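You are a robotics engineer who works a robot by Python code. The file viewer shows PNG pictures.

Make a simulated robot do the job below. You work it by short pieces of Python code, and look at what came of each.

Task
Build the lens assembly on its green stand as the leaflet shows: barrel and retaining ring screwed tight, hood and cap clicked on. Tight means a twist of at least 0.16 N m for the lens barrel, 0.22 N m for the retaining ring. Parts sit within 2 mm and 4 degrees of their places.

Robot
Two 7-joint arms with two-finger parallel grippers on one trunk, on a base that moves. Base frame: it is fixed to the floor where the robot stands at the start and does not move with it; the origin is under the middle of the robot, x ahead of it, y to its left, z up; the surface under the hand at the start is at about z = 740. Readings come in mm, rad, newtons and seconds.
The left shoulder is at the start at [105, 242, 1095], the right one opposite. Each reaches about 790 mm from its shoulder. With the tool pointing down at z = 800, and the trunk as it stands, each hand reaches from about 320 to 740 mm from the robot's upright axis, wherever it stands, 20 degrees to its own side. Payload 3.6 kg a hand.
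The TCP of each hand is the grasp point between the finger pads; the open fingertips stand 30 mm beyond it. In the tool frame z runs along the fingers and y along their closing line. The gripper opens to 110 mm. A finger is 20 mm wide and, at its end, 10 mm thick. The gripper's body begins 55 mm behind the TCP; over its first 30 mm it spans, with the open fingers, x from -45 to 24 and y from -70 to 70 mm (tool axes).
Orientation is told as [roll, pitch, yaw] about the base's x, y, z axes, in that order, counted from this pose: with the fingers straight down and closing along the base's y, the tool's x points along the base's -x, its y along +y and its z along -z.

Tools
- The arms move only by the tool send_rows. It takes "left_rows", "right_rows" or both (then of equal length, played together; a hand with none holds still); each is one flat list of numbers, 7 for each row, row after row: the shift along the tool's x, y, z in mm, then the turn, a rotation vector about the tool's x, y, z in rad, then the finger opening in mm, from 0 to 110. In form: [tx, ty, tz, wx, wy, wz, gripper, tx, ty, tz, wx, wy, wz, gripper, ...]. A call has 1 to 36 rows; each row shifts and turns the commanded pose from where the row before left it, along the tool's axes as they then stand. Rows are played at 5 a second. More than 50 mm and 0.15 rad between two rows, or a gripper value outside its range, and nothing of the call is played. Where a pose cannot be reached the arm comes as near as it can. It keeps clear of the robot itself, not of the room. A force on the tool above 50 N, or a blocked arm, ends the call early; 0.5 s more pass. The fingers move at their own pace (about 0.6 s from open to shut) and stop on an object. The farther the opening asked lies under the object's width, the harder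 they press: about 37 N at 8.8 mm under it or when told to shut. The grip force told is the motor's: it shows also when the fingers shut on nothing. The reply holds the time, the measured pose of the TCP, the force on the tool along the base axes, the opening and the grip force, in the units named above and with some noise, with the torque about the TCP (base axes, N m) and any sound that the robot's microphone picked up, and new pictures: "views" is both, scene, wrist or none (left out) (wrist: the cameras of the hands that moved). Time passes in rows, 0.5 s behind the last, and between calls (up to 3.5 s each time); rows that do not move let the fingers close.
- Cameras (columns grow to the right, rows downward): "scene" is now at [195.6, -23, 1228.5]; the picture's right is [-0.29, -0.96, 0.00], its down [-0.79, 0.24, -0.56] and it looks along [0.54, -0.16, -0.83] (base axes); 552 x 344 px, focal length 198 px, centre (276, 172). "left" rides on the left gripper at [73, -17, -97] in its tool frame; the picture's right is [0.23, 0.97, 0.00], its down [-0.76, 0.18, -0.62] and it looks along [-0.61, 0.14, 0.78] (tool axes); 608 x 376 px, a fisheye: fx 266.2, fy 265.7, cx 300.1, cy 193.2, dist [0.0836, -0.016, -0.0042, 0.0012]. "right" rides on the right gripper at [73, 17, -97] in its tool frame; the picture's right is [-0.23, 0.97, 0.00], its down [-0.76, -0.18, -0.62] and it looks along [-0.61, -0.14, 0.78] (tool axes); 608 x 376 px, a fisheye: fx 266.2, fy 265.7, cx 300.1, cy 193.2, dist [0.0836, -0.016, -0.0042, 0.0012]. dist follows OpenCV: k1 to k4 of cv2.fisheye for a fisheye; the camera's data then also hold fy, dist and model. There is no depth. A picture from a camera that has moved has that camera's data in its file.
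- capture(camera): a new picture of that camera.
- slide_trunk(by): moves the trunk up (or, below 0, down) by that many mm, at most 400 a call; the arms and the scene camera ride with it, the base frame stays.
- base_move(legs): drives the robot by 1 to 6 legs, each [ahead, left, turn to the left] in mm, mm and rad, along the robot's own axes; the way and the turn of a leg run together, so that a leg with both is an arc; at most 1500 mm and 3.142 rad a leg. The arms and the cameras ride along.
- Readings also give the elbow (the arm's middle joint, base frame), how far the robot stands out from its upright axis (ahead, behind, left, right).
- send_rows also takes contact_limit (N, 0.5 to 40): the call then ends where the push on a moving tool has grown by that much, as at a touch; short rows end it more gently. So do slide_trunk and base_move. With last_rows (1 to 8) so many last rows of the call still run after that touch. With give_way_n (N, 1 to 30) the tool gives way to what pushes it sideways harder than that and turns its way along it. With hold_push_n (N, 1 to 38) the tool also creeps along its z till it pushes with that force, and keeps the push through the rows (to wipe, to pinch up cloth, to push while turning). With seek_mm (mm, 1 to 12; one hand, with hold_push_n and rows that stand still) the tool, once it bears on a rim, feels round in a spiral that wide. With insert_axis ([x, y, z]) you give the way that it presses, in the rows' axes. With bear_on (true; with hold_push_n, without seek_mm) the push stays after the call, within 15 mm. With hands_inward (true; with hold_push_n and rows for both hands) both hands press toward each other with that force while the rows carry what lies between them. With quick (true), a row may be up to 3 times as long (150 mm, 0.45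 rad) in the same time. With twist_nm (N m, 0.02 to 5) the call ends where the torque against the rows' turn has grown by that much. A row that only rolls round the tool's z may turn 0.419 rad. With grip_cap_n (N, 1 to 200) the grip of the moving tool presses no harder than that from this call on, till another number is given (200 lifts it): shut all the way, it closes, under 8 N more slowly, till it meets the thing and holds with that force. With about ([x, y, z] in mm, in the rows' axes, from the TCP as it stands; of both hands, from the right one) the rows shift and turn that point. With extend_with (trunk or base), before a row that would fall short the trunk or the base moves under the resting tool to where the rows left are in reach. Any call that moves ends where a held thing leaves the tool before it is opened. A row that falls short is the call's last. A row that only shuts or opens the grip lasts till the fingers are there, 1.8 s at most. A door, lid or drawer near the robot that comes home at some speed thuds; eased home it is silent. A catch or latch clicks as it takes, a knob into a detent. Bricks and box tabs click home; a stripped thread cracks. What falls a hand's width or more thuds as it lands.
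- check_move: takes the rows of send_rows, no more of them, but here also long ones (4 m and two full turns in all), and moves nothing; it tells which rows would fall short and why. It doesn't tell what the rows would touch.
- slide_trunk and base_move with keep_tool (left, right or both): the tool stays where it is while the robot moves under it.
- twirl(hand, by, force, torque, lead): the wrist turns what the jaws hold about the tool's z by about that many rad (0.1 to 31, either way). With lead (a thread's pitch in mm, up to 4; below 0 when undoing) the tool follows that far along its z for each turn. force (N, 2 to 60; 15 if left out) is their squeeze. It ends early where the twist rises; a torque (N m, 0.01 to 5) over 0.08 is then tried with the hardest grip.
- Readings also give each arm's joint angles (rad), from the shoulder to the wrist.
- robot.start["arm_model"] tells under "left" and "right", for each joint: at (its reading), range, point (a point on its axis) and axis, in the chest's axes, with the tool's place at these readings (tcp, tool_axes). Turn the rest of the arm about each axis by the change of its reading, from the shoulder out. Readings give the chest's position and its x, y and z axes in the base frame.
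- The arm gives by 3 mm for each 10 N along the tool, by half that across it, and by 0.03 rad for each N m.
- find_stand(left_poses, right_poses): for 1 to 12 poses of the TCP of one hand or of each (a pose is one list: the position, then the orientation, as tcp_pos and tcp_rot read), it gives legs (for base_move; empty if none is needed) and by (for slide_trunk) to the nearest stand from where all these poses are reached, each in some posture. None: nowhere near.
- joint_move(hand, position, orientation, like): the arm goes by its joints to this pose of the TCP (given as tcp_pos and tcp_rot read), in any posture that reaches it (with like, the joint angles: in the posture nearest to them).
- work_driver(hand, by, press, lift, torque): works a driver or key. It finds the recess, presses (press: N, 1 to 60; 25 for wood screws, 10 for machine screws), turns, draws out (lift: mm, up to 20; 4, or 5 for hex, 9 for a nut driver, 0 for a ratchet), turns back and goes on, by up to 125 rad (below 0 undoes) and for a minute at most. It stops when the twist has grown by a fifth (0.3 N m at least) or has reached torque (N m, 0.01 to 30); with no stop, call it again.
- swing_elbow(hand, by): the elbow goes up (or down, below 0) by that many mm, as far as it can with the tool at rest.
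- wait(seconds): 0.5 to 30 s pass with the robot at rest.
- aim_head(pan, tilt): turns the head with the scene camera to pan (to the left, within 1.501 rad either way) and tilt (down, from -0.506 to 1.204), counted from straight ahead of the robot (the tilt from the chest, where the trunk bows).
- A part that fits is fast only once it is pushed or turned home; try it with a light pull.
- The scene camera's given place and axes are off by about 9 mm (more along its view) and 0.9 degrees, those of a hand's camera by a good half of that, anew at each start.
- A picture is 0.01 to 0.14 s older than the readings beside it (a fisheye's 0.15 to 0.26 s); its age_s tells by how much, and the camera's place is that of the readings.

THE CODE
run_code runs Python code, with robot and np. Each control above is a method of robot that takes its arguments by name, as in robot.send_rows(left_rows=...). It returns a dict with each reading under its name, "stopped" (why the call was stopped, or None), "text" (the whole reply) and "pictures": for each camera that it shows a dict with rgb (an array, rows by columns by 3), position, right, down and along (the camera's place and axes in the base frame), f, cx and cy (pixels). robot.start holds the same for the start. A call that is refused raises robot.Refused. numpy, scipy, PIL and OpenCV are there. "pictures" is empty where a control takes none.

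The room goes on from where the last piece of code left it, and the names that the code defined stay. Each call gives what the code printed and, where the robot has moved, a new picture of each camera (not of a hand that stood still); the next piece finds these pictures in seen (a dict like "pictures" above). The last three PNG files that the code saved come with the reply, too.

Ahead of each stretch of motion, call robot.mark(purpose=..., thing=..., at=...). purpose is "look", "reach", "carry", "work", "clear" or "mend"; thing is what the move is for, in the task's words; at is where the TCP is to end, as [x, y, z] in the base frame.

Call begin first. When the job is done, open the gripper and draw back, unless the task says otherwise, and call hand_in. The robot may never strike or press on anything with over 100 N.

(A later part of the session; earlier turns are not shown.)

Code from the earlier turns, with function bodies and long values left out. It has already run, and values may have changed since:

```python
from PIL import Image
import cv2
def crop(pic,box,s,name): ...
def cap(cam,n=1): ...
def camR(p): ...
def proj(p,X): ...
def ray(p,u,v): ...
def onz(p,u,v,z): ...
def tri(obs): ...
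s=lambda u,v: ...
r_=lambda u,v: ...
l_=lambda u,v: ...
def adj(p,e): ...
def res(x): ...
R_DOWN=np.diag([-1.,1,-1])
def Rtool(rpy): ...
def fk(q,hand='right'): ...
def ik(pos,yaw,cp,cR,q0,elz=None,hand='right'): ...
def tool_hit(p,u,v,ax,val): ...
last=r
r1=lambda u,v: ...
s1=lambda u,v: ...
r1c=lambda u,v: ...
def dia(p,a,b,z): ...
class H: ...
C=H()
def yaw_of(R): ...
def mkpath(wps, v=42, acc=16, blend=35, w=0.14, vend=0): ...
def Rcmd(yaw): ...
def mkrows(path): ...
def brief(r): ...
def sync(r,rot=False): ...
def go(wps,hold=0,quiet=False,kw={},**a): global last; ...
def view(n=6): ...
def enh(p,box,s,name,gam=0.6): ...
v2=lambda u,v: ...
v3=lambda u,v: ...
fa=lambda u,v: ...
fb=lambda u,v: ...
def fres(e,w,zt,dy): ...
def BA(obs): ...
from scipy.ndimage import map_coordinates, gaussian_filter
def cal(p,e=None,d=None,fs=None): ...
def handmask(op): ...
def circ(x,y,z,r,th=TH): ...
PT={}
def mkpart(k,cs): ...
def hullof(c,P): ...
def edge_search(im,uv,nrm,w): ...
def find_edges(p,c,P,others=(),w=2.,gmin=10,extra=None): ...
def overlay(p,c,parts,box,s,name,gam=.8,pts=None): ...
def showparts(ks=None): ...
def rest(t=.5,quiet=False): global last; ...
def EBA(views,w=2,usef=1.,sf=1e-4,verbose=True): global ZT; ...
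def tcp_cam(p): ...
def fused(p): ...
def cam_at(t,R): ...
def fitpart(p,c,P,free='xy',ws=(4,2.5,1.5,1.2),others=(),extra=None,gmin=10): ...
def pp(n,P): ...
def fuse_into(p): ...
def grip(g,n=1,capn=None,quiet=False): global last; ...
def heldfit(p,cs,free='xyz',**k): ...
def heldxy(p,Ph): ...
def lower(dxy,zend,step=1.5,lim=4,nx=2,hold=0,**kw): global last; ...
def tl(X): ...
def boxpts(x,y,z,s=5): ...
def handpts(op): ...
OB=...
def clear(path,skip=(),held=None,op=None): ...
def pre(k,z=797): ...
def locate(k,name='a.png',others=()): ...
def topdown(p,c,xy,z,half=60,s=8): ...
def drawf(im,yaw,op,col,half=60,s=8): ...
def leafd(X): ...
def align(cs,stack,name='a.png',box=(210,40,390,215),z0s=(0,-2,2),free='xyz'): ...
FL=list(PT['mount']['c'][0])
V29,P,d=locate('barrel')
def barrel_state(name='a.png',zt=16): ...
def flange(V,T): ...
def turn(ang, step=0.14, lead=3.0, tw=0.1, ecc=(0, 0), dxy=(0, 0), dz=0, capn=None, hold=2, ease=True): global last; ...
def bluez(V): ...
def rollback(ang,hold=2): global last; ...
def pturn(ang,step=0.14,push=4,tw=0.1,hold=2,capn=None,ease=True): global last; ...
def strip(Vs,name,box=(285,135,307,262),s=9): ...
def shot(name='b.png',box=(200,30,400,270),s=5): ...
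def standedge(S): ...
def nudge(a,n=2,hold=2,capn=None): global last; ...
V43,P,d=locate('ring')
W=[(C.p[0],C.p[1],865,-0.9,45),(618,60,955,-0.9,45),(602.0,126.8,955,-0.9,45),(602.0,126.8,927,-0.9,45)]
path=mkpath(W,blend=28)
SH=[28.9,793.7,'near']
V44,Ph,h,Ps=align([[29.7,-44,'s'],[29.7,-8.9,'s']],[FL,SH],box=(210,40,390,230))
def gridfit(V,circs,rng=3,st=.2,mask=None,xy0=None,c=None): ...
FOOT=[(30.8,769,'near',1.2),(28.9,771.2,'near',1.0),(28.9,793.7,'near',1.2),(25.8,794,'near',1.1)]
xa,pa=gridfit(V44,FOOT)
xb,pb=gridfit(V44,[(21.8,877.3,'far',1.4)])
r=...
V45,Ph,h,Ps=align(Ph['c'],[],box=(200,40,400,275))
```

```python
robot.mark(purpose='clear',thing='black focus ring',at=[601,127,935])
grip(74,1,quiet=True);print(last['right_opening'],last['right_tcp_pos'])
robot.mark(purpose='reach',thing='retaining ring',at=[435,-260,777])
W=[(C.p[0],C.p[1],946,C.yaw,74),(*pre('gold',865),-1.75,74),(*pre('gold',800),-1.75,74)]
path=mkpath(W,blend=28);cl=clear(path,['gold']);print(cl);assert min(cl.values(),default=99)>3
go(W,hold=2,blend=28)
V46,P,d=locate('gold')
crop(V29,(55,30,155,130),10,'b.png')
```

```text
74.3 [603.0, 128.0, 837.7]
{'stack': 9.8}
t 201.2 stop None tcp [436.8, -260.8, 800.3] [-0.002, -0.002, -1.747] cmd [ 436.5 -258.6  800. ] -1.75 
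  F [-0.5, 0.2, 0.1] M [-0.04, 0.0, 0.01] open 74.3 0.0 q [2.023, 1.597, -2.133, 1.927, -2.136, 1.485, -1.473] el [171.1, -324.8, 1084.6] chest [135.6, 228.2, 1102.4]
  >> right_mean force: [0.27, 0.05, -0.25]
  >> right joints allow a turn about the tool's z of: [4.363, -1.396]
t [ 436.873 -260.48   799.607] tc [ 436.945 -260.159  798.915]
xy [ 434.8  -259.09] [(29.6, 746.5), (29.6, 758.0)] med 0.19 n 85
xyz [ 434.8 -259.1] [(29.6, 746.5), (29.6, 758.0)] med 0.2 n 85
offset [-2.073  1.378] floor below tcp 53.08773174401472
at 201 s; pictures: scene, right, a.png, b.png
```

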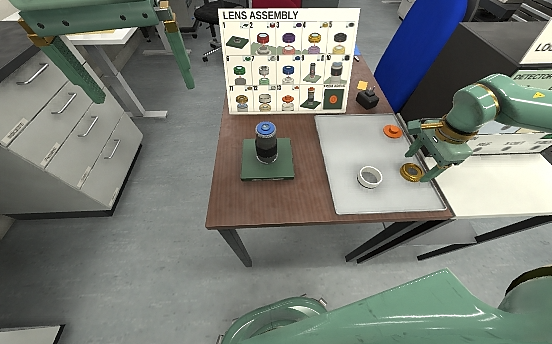

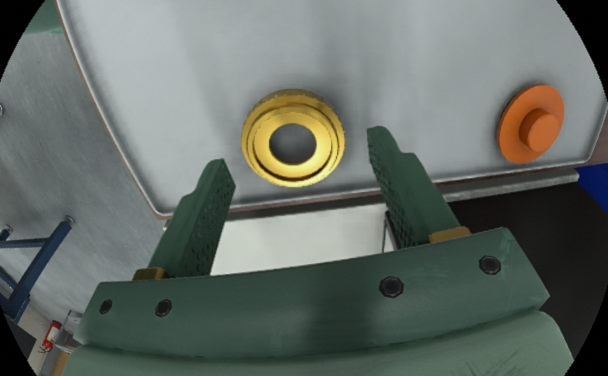

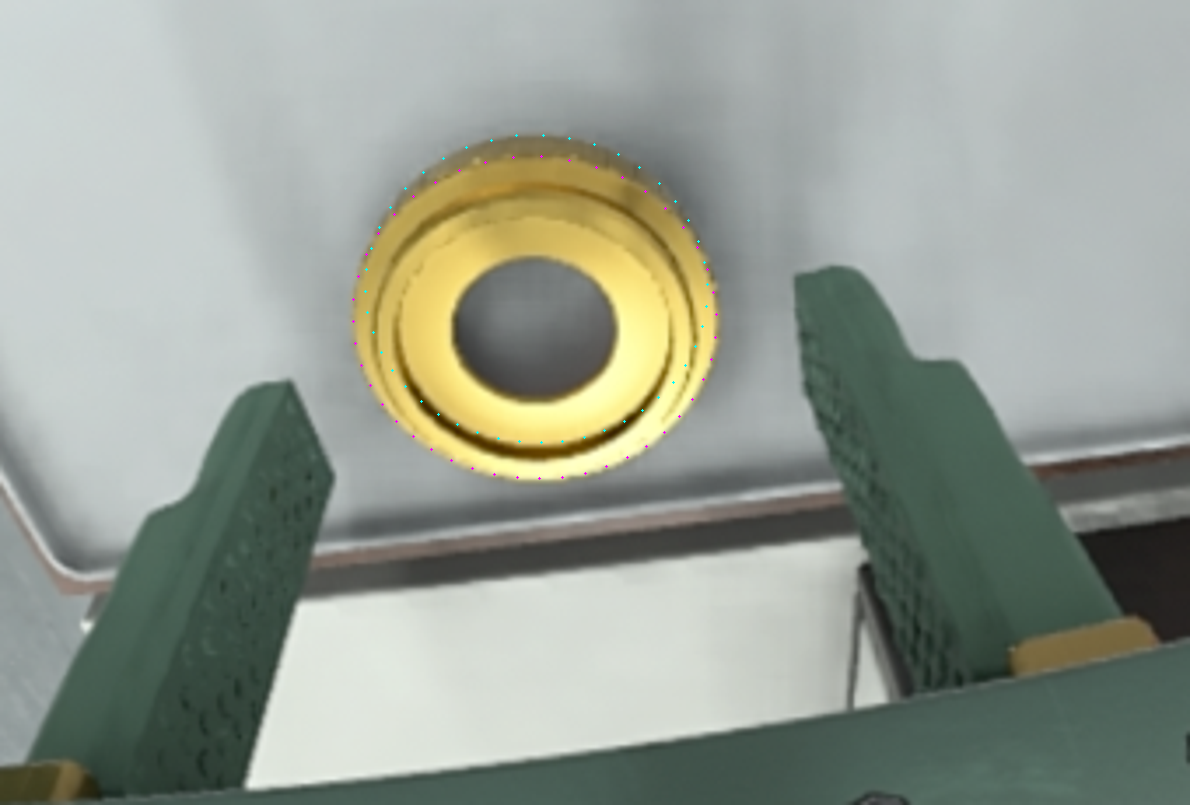

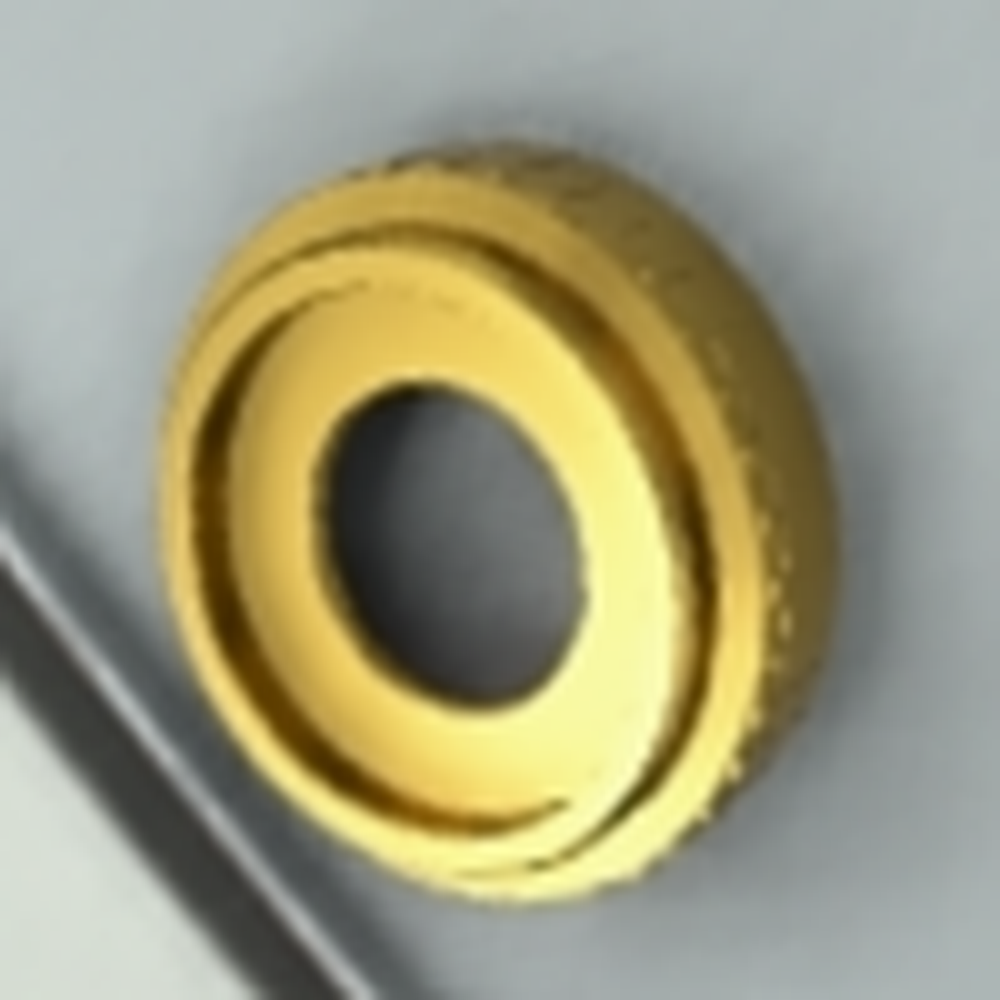

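```python
r=lower(d,776.8,step=4,lim=3)
assert not r['stopped']
r=grip(45,2,30);assert 55<r['right_opening']<62
robot.mark(purpose='carry',thing='retaining ring',at=[601,126,900])
del OB['gold']
W=[(C.p[0],C.p[1],858,-1.75,45),(575,62,942,-0.25,45),(601.6,127.0,942,0,45),(601.6,127.0,913,0,45)]
path=mkpath(W,blend=28);print(clear(path,['stack'],held=(30,31),op=60))
go(W,hold=2,blend=28)
V47,Ph,h,Ps=align([[29.6,-30,'s'],[29.6,-18.5,'s']],[],box=(210,40,390,230))
FOOT=[(30.8,769,'near',1.2),(28.9,771.2,'near',1.0)]
xa,pa=gridfit(V47,FOOT);print(xa,gridfit(V47,[(25.8,829,'near',1.0)])[0],xa-h[:2])
overlay(V47,None,[],(210,40,390,230),6,'b.png',pts=pa[::2]);
```

```text
t 202.9 stop None tcp [435.6, -259.8, 776.1] [0.0, -0.002, -1.747] cmd [ 434.4 -257.2  776.8] -1.75 
  F [0.4, 0.1, 0.3] M [0.0, -0.02, 0.02] open 74.3 0.1 q [1.969, 1.567, -2.164, 1.902, -2.114, 1.377, -1.419] el [180.3, -326.3, 1087.7] chest [135.7, 228.2, 1102.4]
  >> right joints allow a turn about the tool's z of: [4.363, -1.571]
t 204.1 stop None tcp [435.2, -259.8, 776.6] [-0.002, -0.002, -1.747] cmd [ 434.4 -257.2  776.8] -1.75 
  F [0.3, -0.6, 0.4] M [0.02, -0.04, 0.0] open 58.6 28.8 q [1.97, 1.567, -2.164, 1.904, -2.114, 1.381, -1.421] el [180.3, -326.3, 1087.7] chest [135.7, 228.1, 1102.4]
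  >> right_mean force: [0.09, 0.23, -0.31]
  >> right joints allow a turn about the tool's z of: [4.363, -1.571]
{}
t 208.3 stop None tcp [601.0, 126.6, 910.6] [-0.004, 0.001, -0.001] cmd [601.6 127.  913. ] 0.0 
  F [-0.2, -1.0, -1.3] M [-0.03, 0.02, 0.0] open 58.6 29.0 q [2.0, 0.408, -1.834, 1.548, -1.894, 1.674, -2.55] el [446.1, -111.2, 1148.3] chest [135.5, 227.7, 1102.0]
  >> right_mean force: [-0.04, -0.17, -1.09]
  >> right joints allow a turn about the tool's z of: [5.934, -0.349]
held [0.18 0.02] [(29.6, -29.4), (29.6, -17.9)] med 0.13 n 63
t [601.255 126.714 910.621] tc [601.51  126.828 910.642] held at [601.392 126.633 881.237]
[600.725 126.004] [600.325 126.604] [-0.667 -0.629]
at 208 s; pictures: scene, right, a.png, b.png
```

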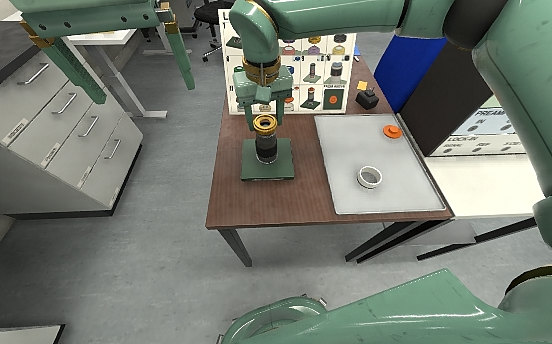

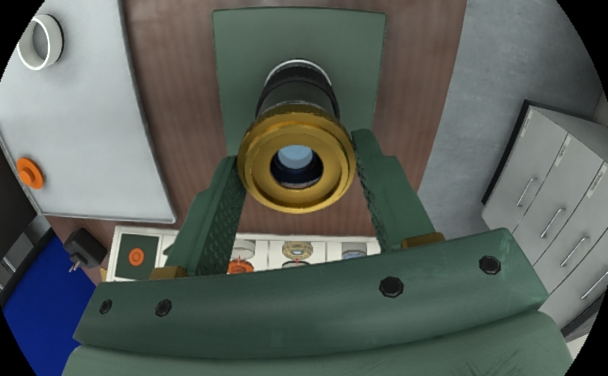

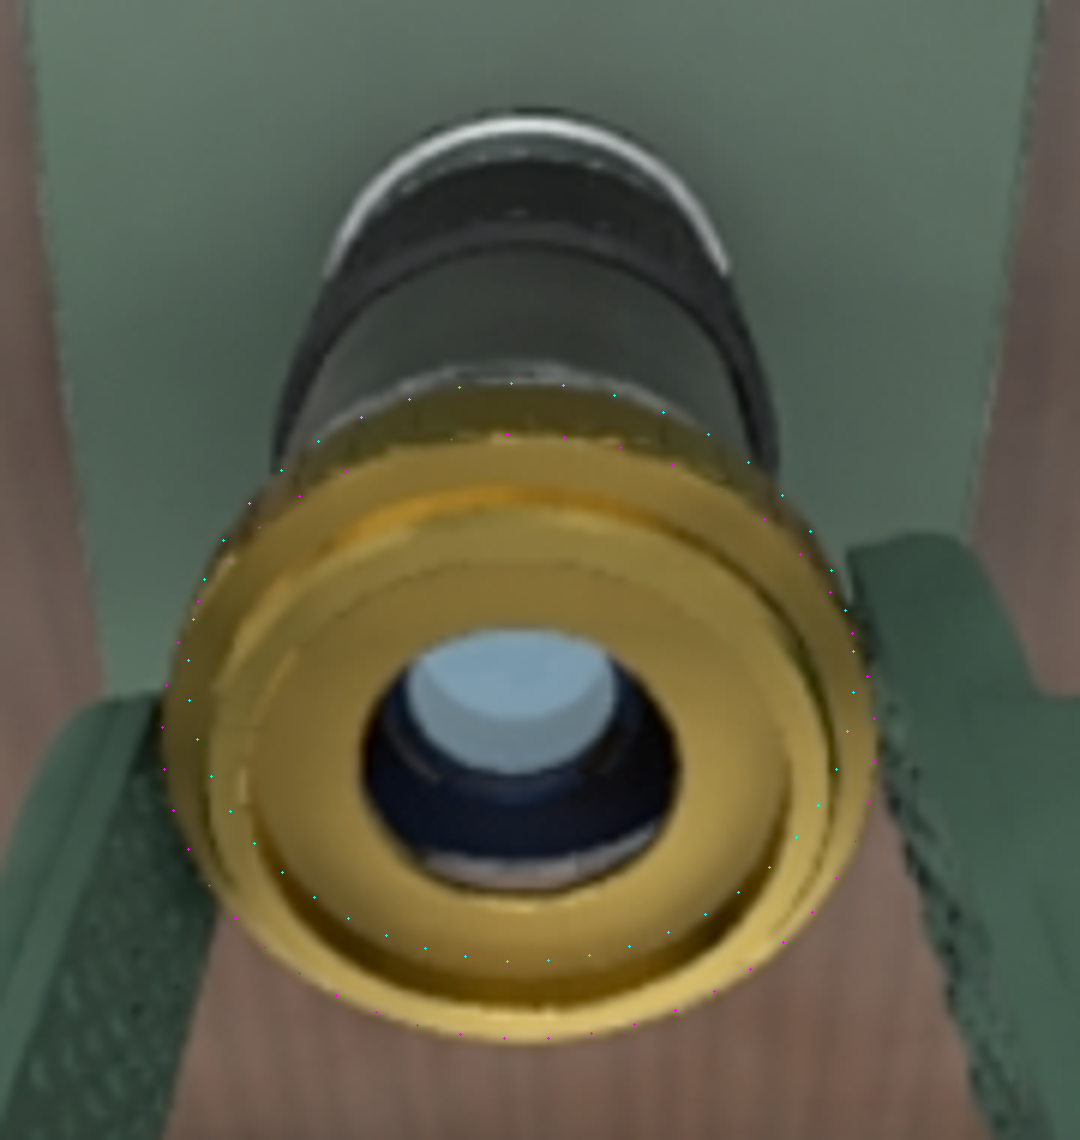

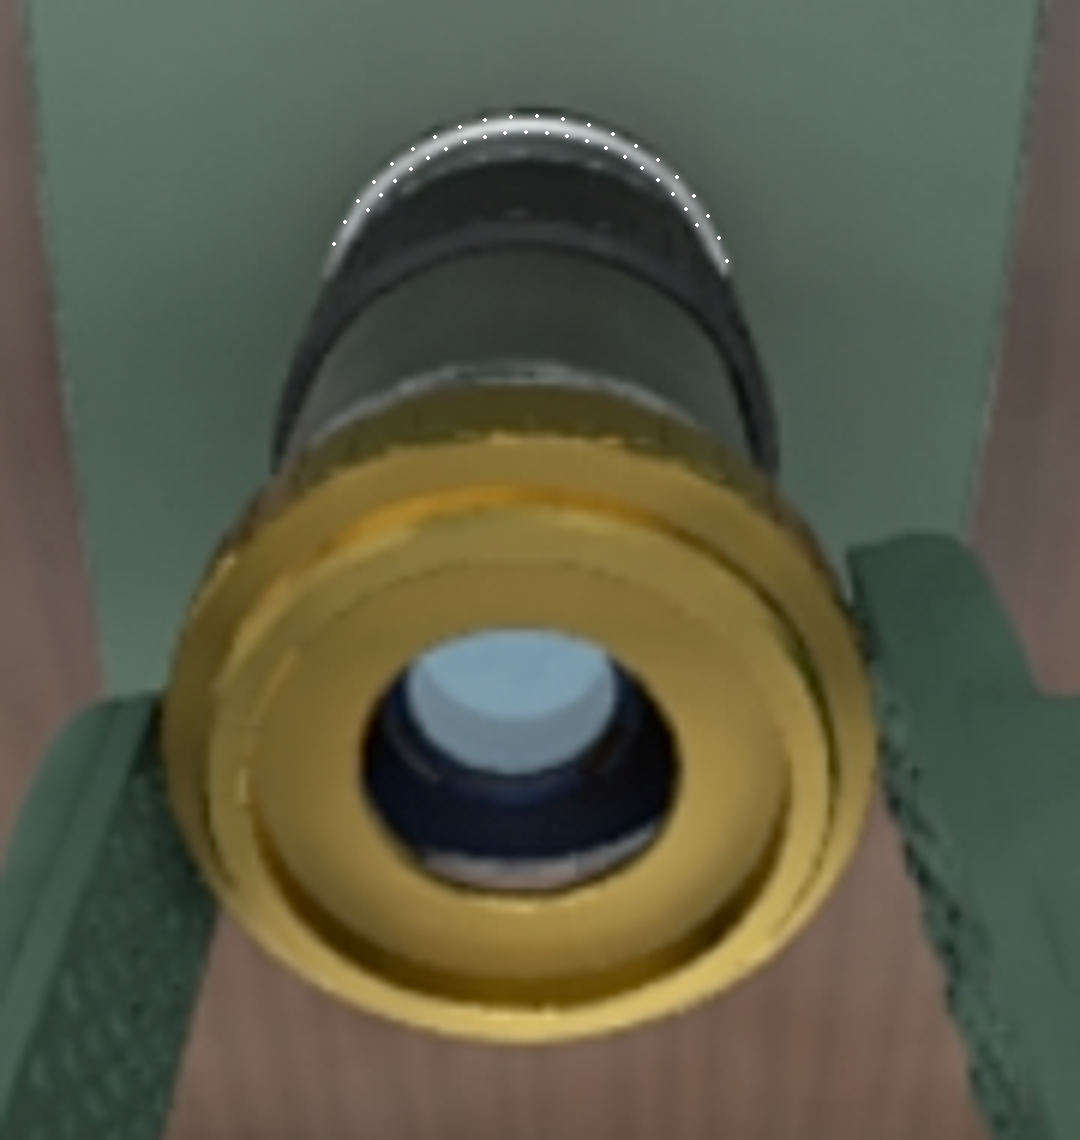

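```python
r=lower([-0.9,-0.4],896,step=1.3,lim=4,hold=2,nx=1)
rest()
V48,Ph,h,Ps=align(Ph['c'],[],box=(210,40,390,230))
xa,pa=gridfit(V48,FOOT);print(xa,gridfit(V48,[(25.8,829,'near',1.0)])[0],xa-h[:2])
```

```text
t 211.1 stop stopped in row 11 (right hand): the force on the tool changed by as much as was asked; the commanded pose now lies on the row's line, as far along as the tool got tcp [601.3, 125.9, 900.1] [-0.005, 0.001, -0.001] cmd [600.7 126.6 900.1] 0.0 
  F [1.0, -0.4, -0.7] M [-0.03, -0.04, 0.0] open 58.6 28.9 q [1.981, 0.41, -1.84, 1.553, -1.904, 1.655, -2.536] el [447.6, -112.2, 1140.2] chest [135.6, 227.6, 1102.0]
  >> right joints allow a turn about the tool's z of: [5.934, -0.349]
  >> stopped in row 11 (right hand): the force on the tool changed by as much as was asked; the commanded pose now lies on the row's line, as far along as the tool got
t 211.6 stop None tcp [601.3, 126.0, 900.1] [-0.005, 0.001, -0.001] cmd [600.7 126.6 900.1] 0.0 
  F [0.7, -0.3, -0.1] M [0.0, -0.04, -0.01] open 58.6 29.0 q [1.981, 0.41, -1.84, 1.553, -1.904, 1.655, -2.536] el [447.6, -112.2, 1140.2] chest [135.6, 227.6, 1102.0]
  >> right_mean force: [1.18, -0.9, -0.78]
held [-0.09  0.13] [(29.6, -29.3), (29.6, -17.8)] med 0.1 n 56
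t [601.455 126.417 900.243] tc [601.609 126.833 900.386] held at [601.338 126.391 870.897]
[601.525 126.004] [601.125 126.804] [ 0.187 -0.387]
at 212 s; pictures: scene, right, a.png
```

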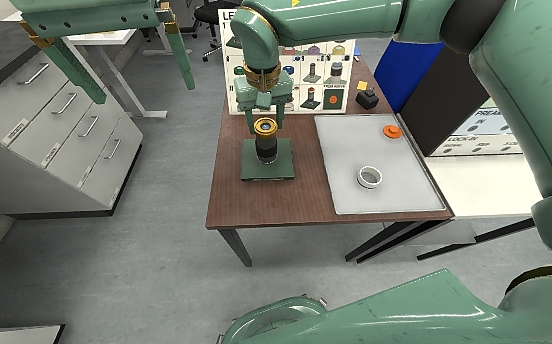

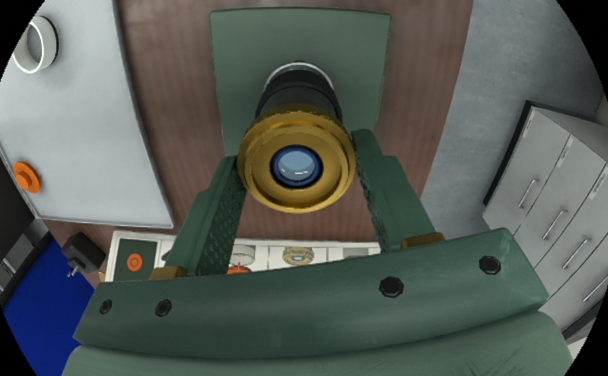

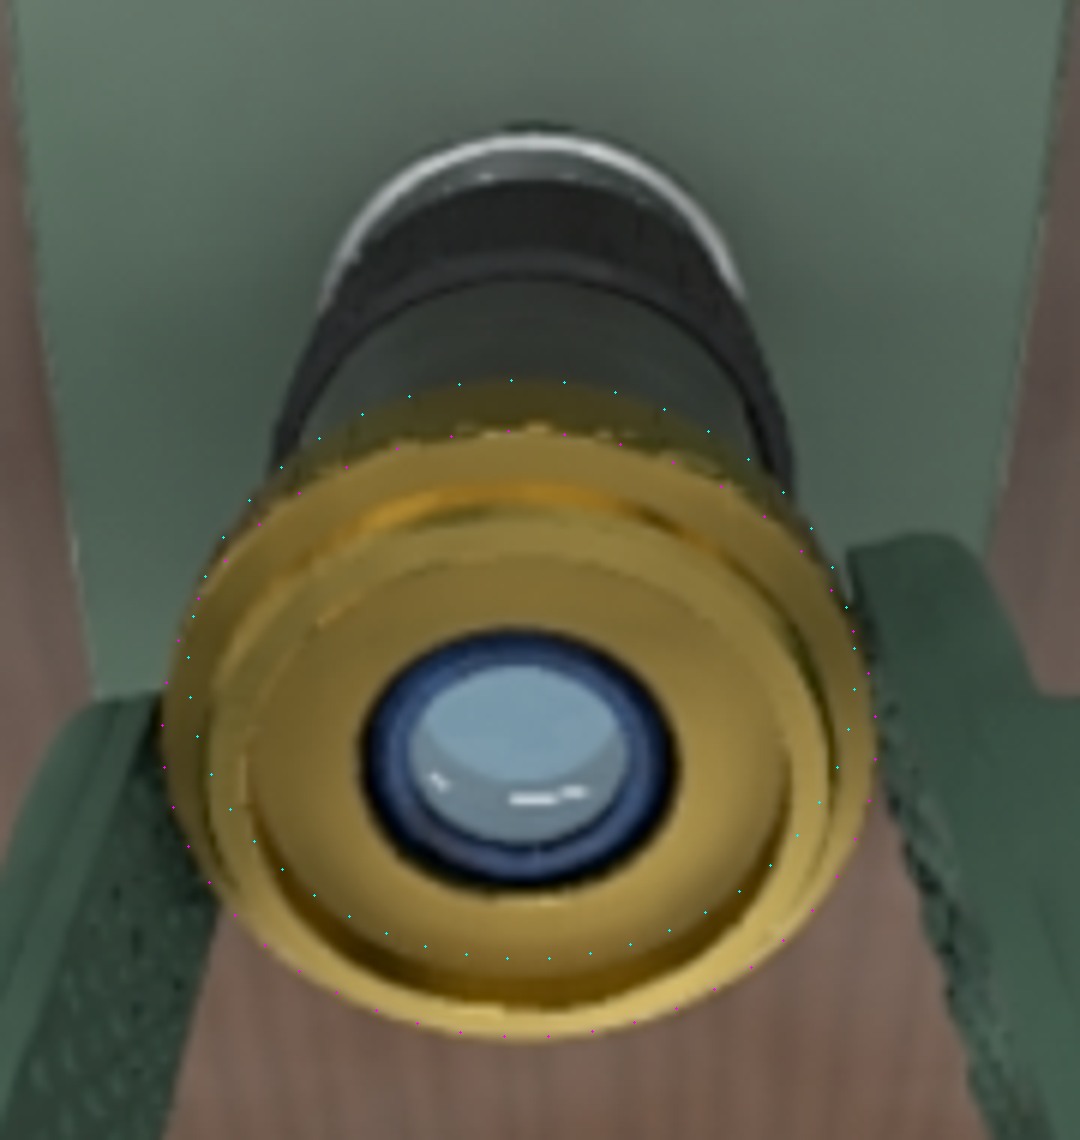

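```python
robot.mark(purpose='work',thing='retaining ring',at=[601,126,898])
r=pturn(5.75,step=0.18,push=3,capn=24)
V49,Ph,h,Ps=align(Ph['c'],[],box=(210,40,390,230))
```

```text
t 218.8 stop None tcp [601.1, 125.9, 899.4] [-0.003, 0.0, 0.531] cmd [600.7 126.6 899.4] -5.75 
  F [1.8, -2.1, 2.2] M [-0.04, 0.0, 0.0] open 58.3 21.2 q [1.532, 0.393, -1.203, 1.557, -2.677, 2.295, 2.854] el [443.4, -107.9, 1024.9] chest [135.4, 227.6, 1102.1]
  >> right_mean force: [1.8, -1.32, 1.82]
  >> right joints allow a turn about the tool's z of: [0.175, -6.109]
held [-0.11  0.05] [(29.6, -29.2), (29.6, -17.7)] med 0.15 n 60
t [600.773 126.216 899.438] tc [600.445 126.532 899.475] held at [600.707 126.133 870.213]
at 219 s; pictures: scene, right, a.png
```

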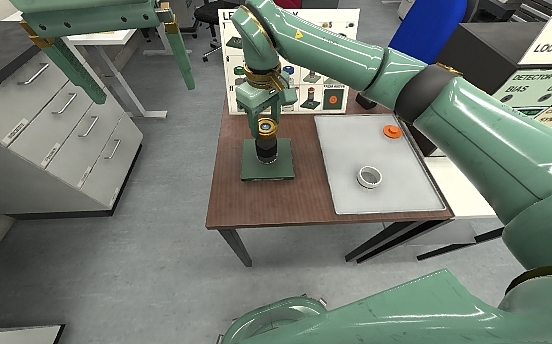

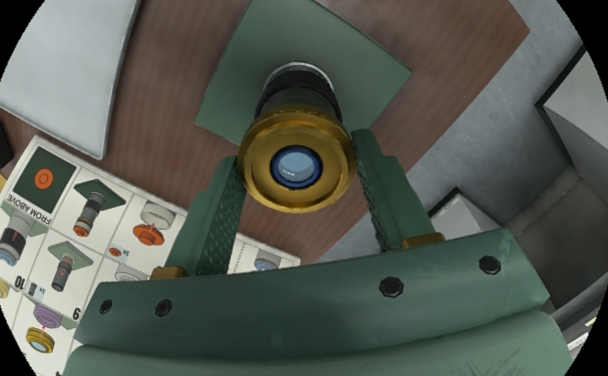

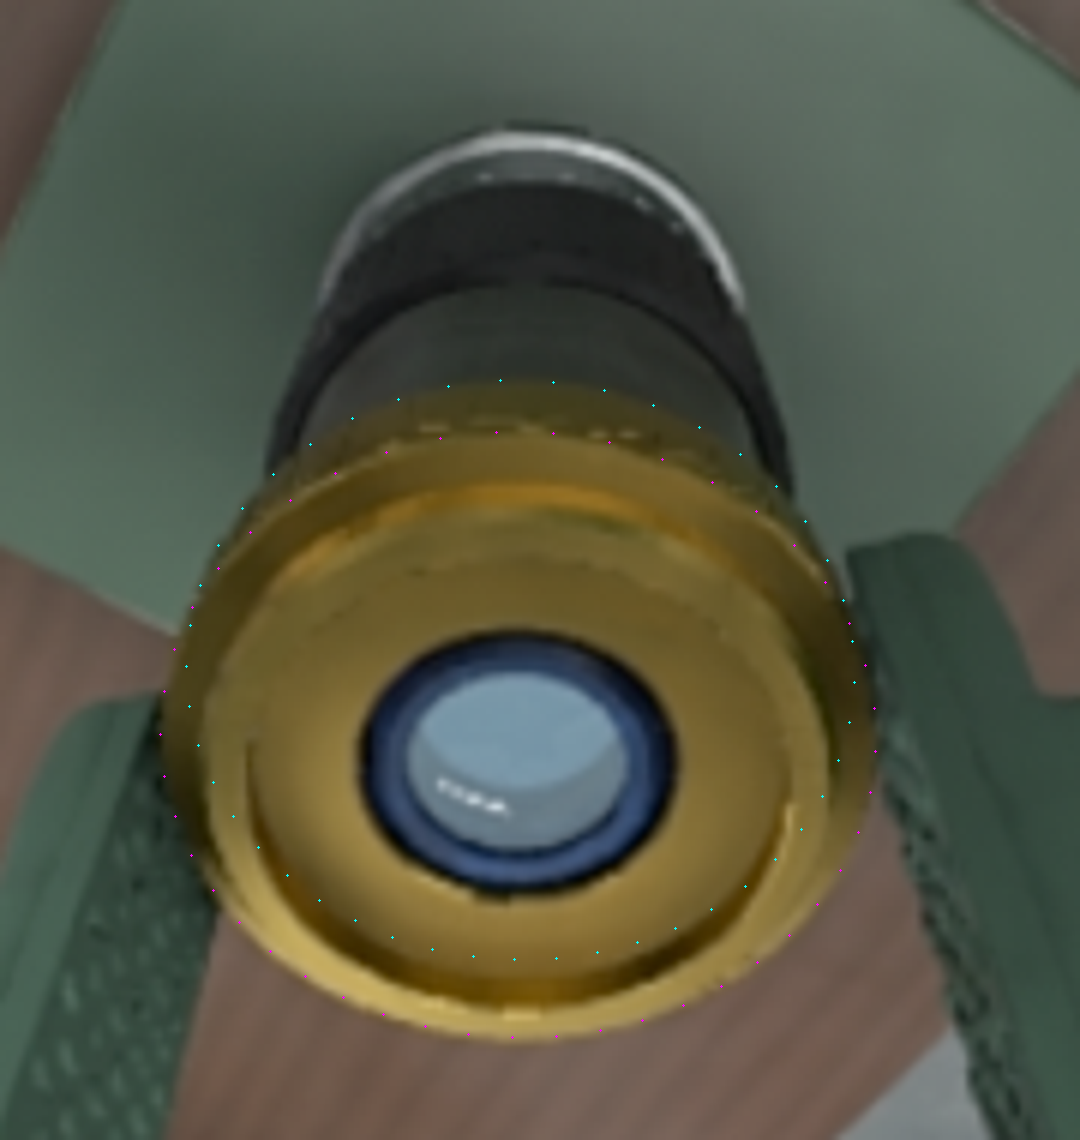

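```python
def stroke(ang=5.7):
    grip(70,1,quiet=True);rollback(-C.yaw-0.05,hold=0);grip(45,2);return pturn(ang,step=0.18,push=3)
r=stroke()
V50,Ph,h,Ps=align(Ph['c'],[],box=(210,40,390,230),z0s=(0,2,4))
```

```text
t 223.2 stop None tcp [600.9, 125.9, 898.0] [-0.005, 0.0, -0.047] cmd [600.7 126.6 899.4] -0.05 
  F [-0.3, -0.2, -0.7] M [-0.01, 0.03, -0.02] open 70.4 0.1 q [2.012, 0.398, -1.892, 1.553, -1.854, 1.602, -2.471] el [447.6, -111.3, 1151.1] chest [135.4, 227.8, 1102.2]
  >> right joints allow a turn about the tool's z of: [5.934, -0.524]
t 224.4 stop None tcp [599.8, 126.0, 898.9] [-0.005, 0.0, -0.049] cmd [600.7 126.6 899.4] -0.05 
  F [0.3, -0.9, 1.5] M [0.0, 0.01, -0.02] open 59.5 21.4 q [2.012, 0.401, -1.892, 1.557, -1.854, 1.602, -2.47] el [444.9, -109.1, 1148.7] chest [135.3, 227.5, 1102.3]
  >> right_mean force: [0.46, -0.94, 0.6]
  >> right joints allow a turn about the tool's z of: [5.934, -0.524]
t 231.6 stop None tcp [599.8, 125.1, 899.0] [-0.005, 0.001, 0.524] cmd [600.7 126.6 899.5] -5.75 
  F [0.8, -3.8, 2.9] M [-0.02, 0.0, -0.01] open 59.5 21.6 q [1.593, 0.41, -1.299, 1.553, -2.541, 2.185, 2.946] el [442.4, -112.2, 1040.7] chest [135.2, 227.4, 1102.3]
  >> right_mean force: [0.9, -3.39, 2.42]
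  >> right joints allow a turn about the tool's z of: [0.175, -6.109]
held [0.02 0.03] [(29.6, -28.3), (29.6, -16.8)] med 0.14 n 60
t [600.585 125.588 898.385] tc [601.37  126.076 897.769] held at [600.578 125.5   870.087]
at 232 s; pictures: scene, a.png
```

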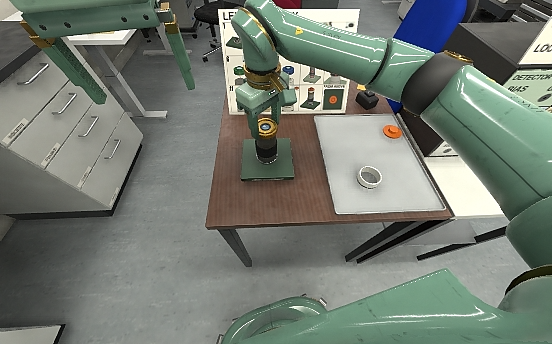

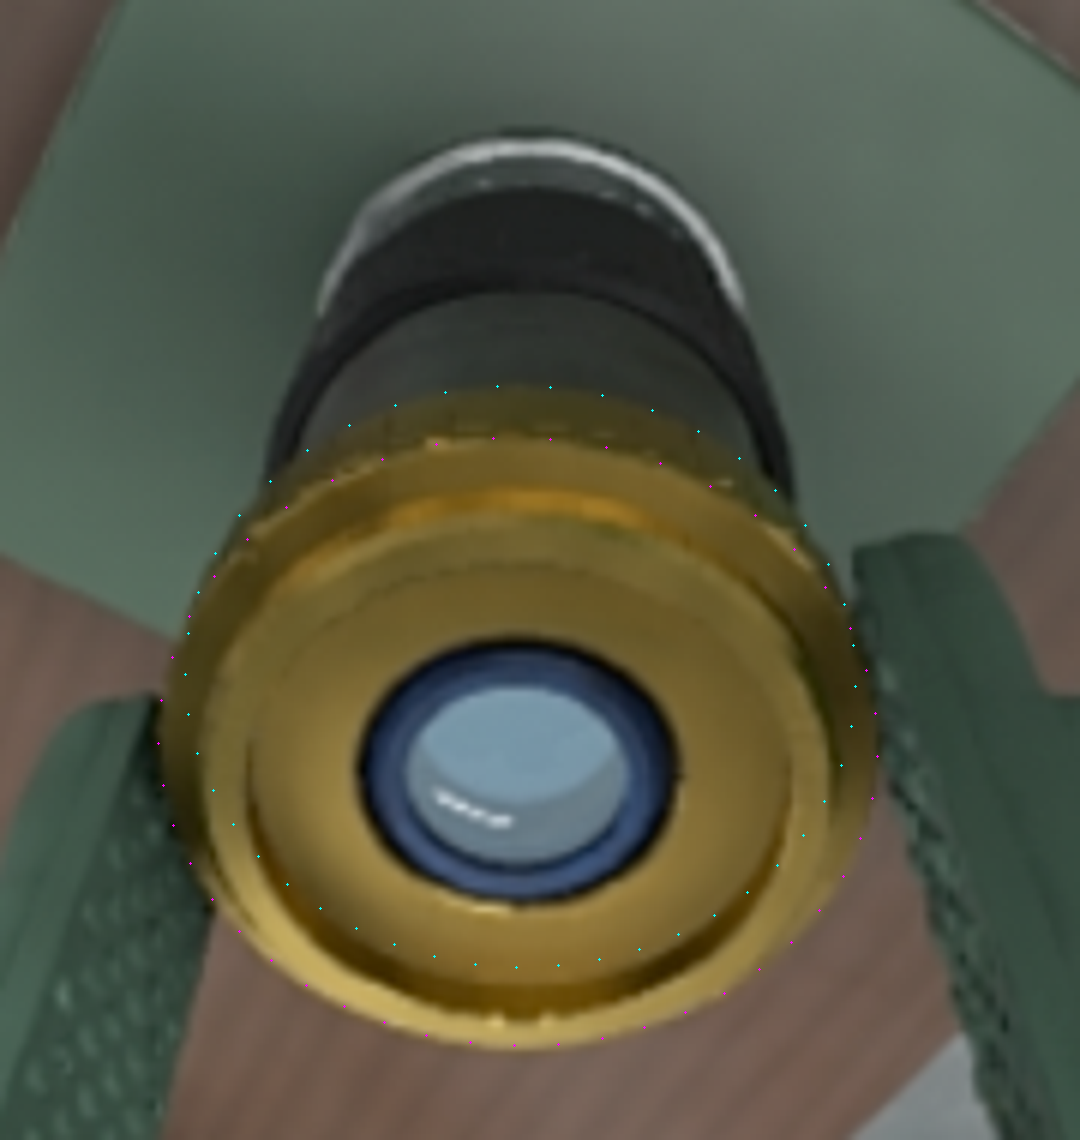

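```python
def stroke(ang=5.7,dxy=(0,0)):
    grip(70,1,quiet=True);rollback(-C.yaw-0.05,hold=0);C.g=45;lower(dxy,C.p[2]-0.3,step=0.1,lim=None,hold=2);return pturn(ang,step=0.18,push=3)
r=stroke(dxy=(0.1,-0.5))
V51,Ph,h,Ps=align(Ph['c'],[],box=(210,40,390,230),z0s=(0,2,4))
```

```text
t 236.9 stop None tcp [601.4, 126.9, 895.0] [-0.002, -0.001, -0.047] cmd [600.7 126.6 899.5] -0.05 
  F [1.1, 0.3, 0.2] M [-0.02, 0.02, -0.06] open 70.4 0.0 q [2.033, 0.389, -1.932, 1.55, -1.808, 1.557, -2.459] el [446.8, -108.7, 1158.4] chest [135.4, 227.7, 1102.2]
  >> right joints allow a turn about the tool's z of: [5.934, -0.524]
t 238.4 stop None tcp [601.6, 127.0, 895.8] [-0.002, 0.001, -0.052] cmd [600.8 126.1 899.2] -0.05 
  F [0.8, -2.0, 0.1] M [-0.01, -0.04, -0.02] open 58.8 21.1 q [2.035, 0.391, -1.934, 1.552, -1.808, 1.56, -2.461] el [446.8, -108.7, 1158.4] chest [135.5, 227.5, 1102.2]
  >> right_mean force: [1.05, -1.75, -0.05]
  >> right joints allow a turn about the tool's z of: [5.934, -0.524]
t 245.6 stop None tcp [601.3, 126.8, 895.6] [-0.002, 0.001, 0.523] cmd [600.8 126.1 899. ] -5.75 
  F [3.1, -2.0, 4.7] M [0.12, 0.13, 0.01] open 58.7 20.6 q [1.644, 0.422, -1.379, 1.552, -2.436, 2.091, 3.009] el [446.7, -118.1, 1055.8] chest [135.4, 227.5, 1102.3]
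  >> right_mean force: [2.69, -1.77, 2.0]
  >> right joints allow a turn about the tool's z of: [0.175, -6.283]
held [-0.56  0.07] [(29.6, -26.2), (29.6, -14.7)] med 0.15 n 60
t [601.178 127.238 895.527] tc [601.057 127.676 895.454] held at [600.659 126.949 869.295]
at 246 s; pictures: scene, right, a.png
```

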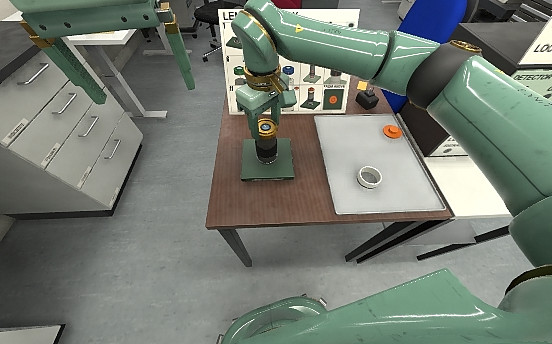

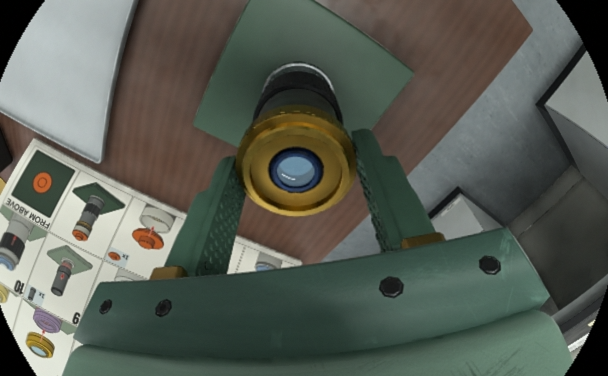

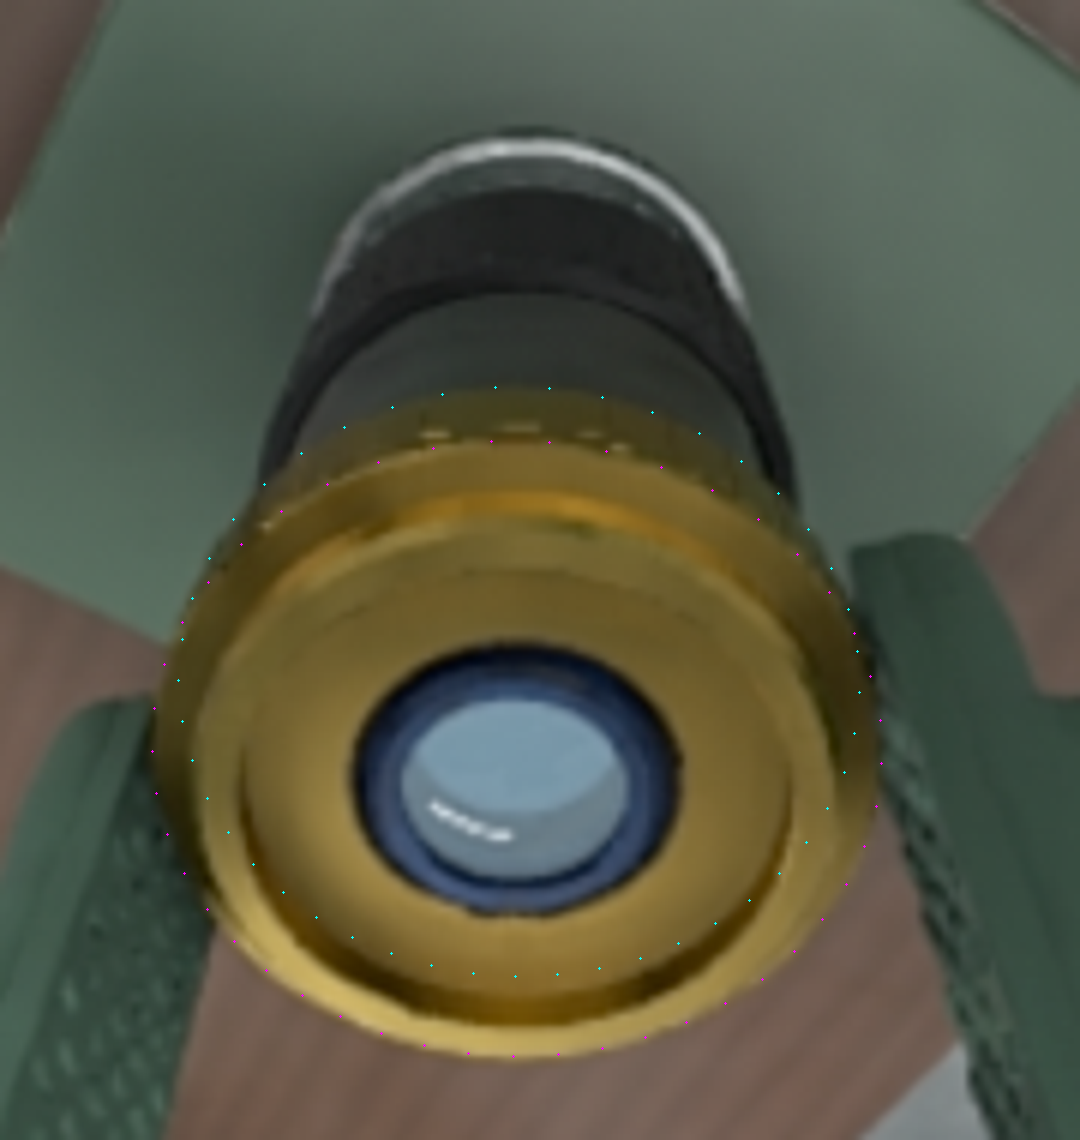

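```python
grip(70,1,quiet=True);rollback(-C.yaw-0.05,hold=0);C.g=45
lower((0.2,-0.4),C.p[2]+min(3,max(0.01,896.0-last['right_tcp_pos'][2])),lim=None,hold=4)
r=pturn(2.9,step=0.09,push=3,tw=0.12)
V52,Ph,h,Ps=align(Ph['c'],[],box=(210,40,390,230),z0s=(0,2,-2))
print(standedge(cap('scene',3)))
```

```text
t 250.8 stop None tcp [601.1, 126.5, 894.7] [0.0, -0.002, -0.051] cmd [600.8 126.1 899. ] -0.05 
  F [0.3, 0.1, -0.3] M [-0.01, -0.01, 0.02] open 69.4 0.0 q [2.046, 0.387, -1.957, 1.552, -1.785, 1.532, -2.454] el [447.4, -106.6, 1159.7] chest [135.3, 227.7, 1102.2]
  >> right joints allow a turn about the tool's z of: [5.934, -0.524]
t 251.9 stop None tcp [600.8, 126.5, 895.0] [-0.002, 0.002, -0.057] cmd [601.  125.7 900.3] -0.05 
  F [-2.2, -0.7, -0.6] M [-0.05, -0.04, -0.01] open 59.2 22.7 q [2.046, 0.386, -1.957, 1.55, -1.784, 1.536, -2.452] el [447.4, -106.6, 1159.7] chest [135.1, 227.6, 1102.2]
  >> right_mean force: [-1.46, -0.59, -0.1]
  >> right joints allow a turn about the tool's z of: [5.934, -0.524]
t 257.4 stop stopped in row 19 (right hand): the torque grew by the amount asked; the commanded pose is now the measured one tcp [600.8, 126.5, 894.7] [-0.001, 0.0, -1.641] cmd [601.  125.7 900. ] -1.641 
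  F [-2.5, -0.3, 1.8] M [-0.01, -0.01, -0.04] open 59.2 22.8 q [1.981, 0.407, -1.862, 1.548, -1.885, 1.623, -0.888] el [447.9, -111.8, 1143.1] chest [135.0, 227.7, 1102.2]
  >> right joints allow a turn about the tool's z of: [4.363, -2.094]
  >> stopped in row 19 (right hand): the torque grew by the amount asked; the commanded pose is now the measured one
held [-0.58  0.02] [(29.6, -25.4), (29.6, -13.9)] med 0.17 n 61
t [600.513 126.014 894.866] tc [600.226 125.528 895.033] held at [600.545 126.56  869.445]
[7.21, 6.96, 6.8, 5.87]
at 257 s; pictures: scene, right, a.png
```

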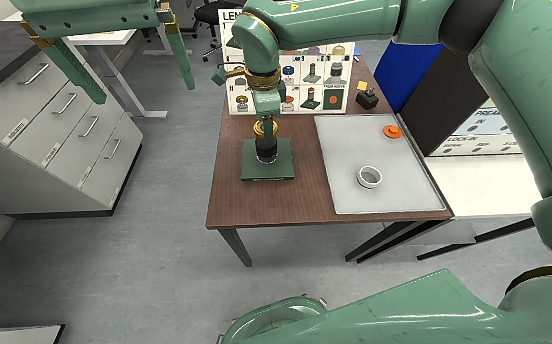

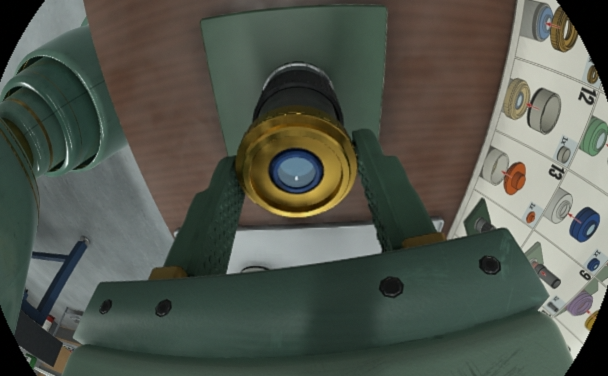

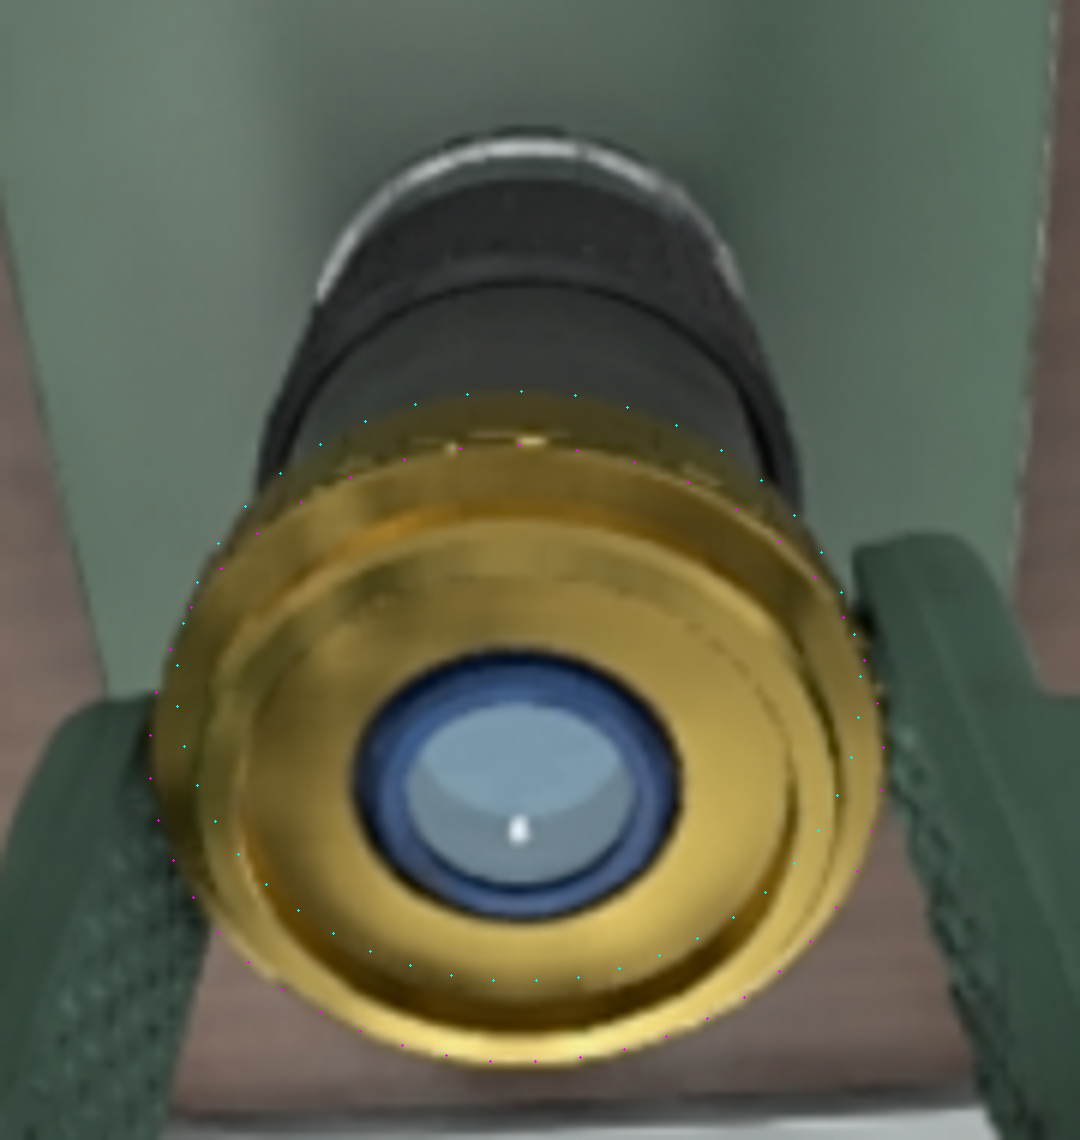

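```python
ms=[nudge(0.025,capn=200)]
for i in range(7):
    if ms[-1]>0.32: break
    ms.append(nudge(0.045,n=3))
print(standedge(cap('scene',3)))
```

```text
-1.666 [-0.002, -0.002, -1.658] M [0.01, -0.03, 0.12] F [-2.7, -1.3, 1.0] 35.9 None []
-1.711 [-0.001, -0.002, -1.701] M [0.01, 0.02, 0.14] F [-2.8, 1.0, 0.4] 36.4 None []
-1.756 [-0.002, -0.002, -1.749] M [0.03, -0.04, 0.16] F [-2.9, -0.3, -0.1] 36.6 None []
-1.801 [0.0, -0.003, -1.793] M [0.01, 0.0, 0.18] F [-2.2, -0.2, 0.6] 36.4 None []
-1.846 [-0.002, -0.002, -1.835] M [0.04, 0.02, 0.14] F [1.8, 1.5, 0.9] 36.8 None []
-1.891 [0.0, -0.002, -1.882] M [-0.06, -0.07, 0.17] F [1.7, -1.2, 2.6] 36.1 None []
-1.936 [0.001, -0.003, -1.929] M [-0.01, -0.02, 0.15] F [-1.8, 0.3, 2.3] 36.7 None []
-1.981 [-0.003, -0.003, -1.975] M [-0.01, -0.04, 0.17] F [-2.6, 0.0, 1.1] 35.9 None []
[7.15, 6.91, 6.85, 6.05]
at 266 s; pictures: scene, right
```

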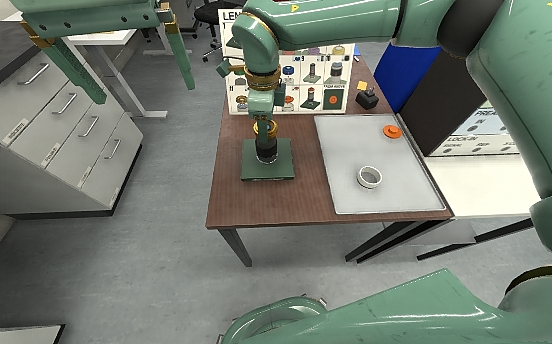

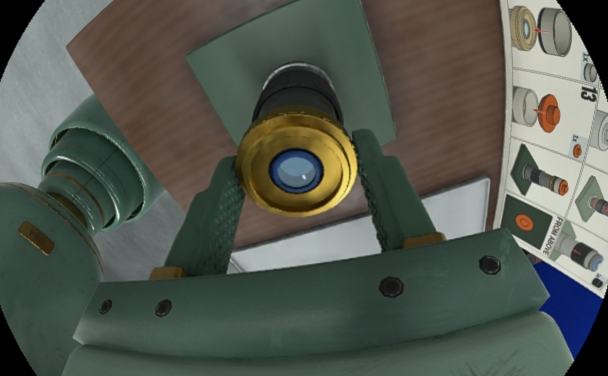

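```python
V53=view(12);fuse_into(V53)
def unroll(V,r,z0,z1,xy=(-.58,0),half=1.3,s=14):
    ch=cam_at(np.zeros(3),R_DOWN);th=np.pi+np.linspace(half,-half,int(2*half*r*s));zz=np.linspace(z0,z1,int((z1-z0)*s))
    T_,Z_=np.meshgrid(th,zz);uv=proj(ch,np.c_[xy[0]+r*np.cos(T_.ravel()),xy[1]+r*np.sin(T_.ravel()),Z_.ravel()])-.5
    return cv2.remap(V['rgb'],uv[:,0].reshape(T_.shape).astype(np.float32),uv[:,1].reshape(T_.shape).astype(np.float32),cv2.INTER_CUBIC)
Image.fromarray(np.clip(np.vstack([unroll(V,29.6,-28,-10) for V in (V51,V52,V53)])*1.8,0,255).astype(np.uint8)).save('a.png')
enh(V52,(230,95,365,225),9,'b.png',.7);enh(V53,(230,95,365,225),9,'c.png',.7)
print(last['right_opening'])
```

```text
59.1
at 266 s; pictures: a.png, b.png, c.png
```

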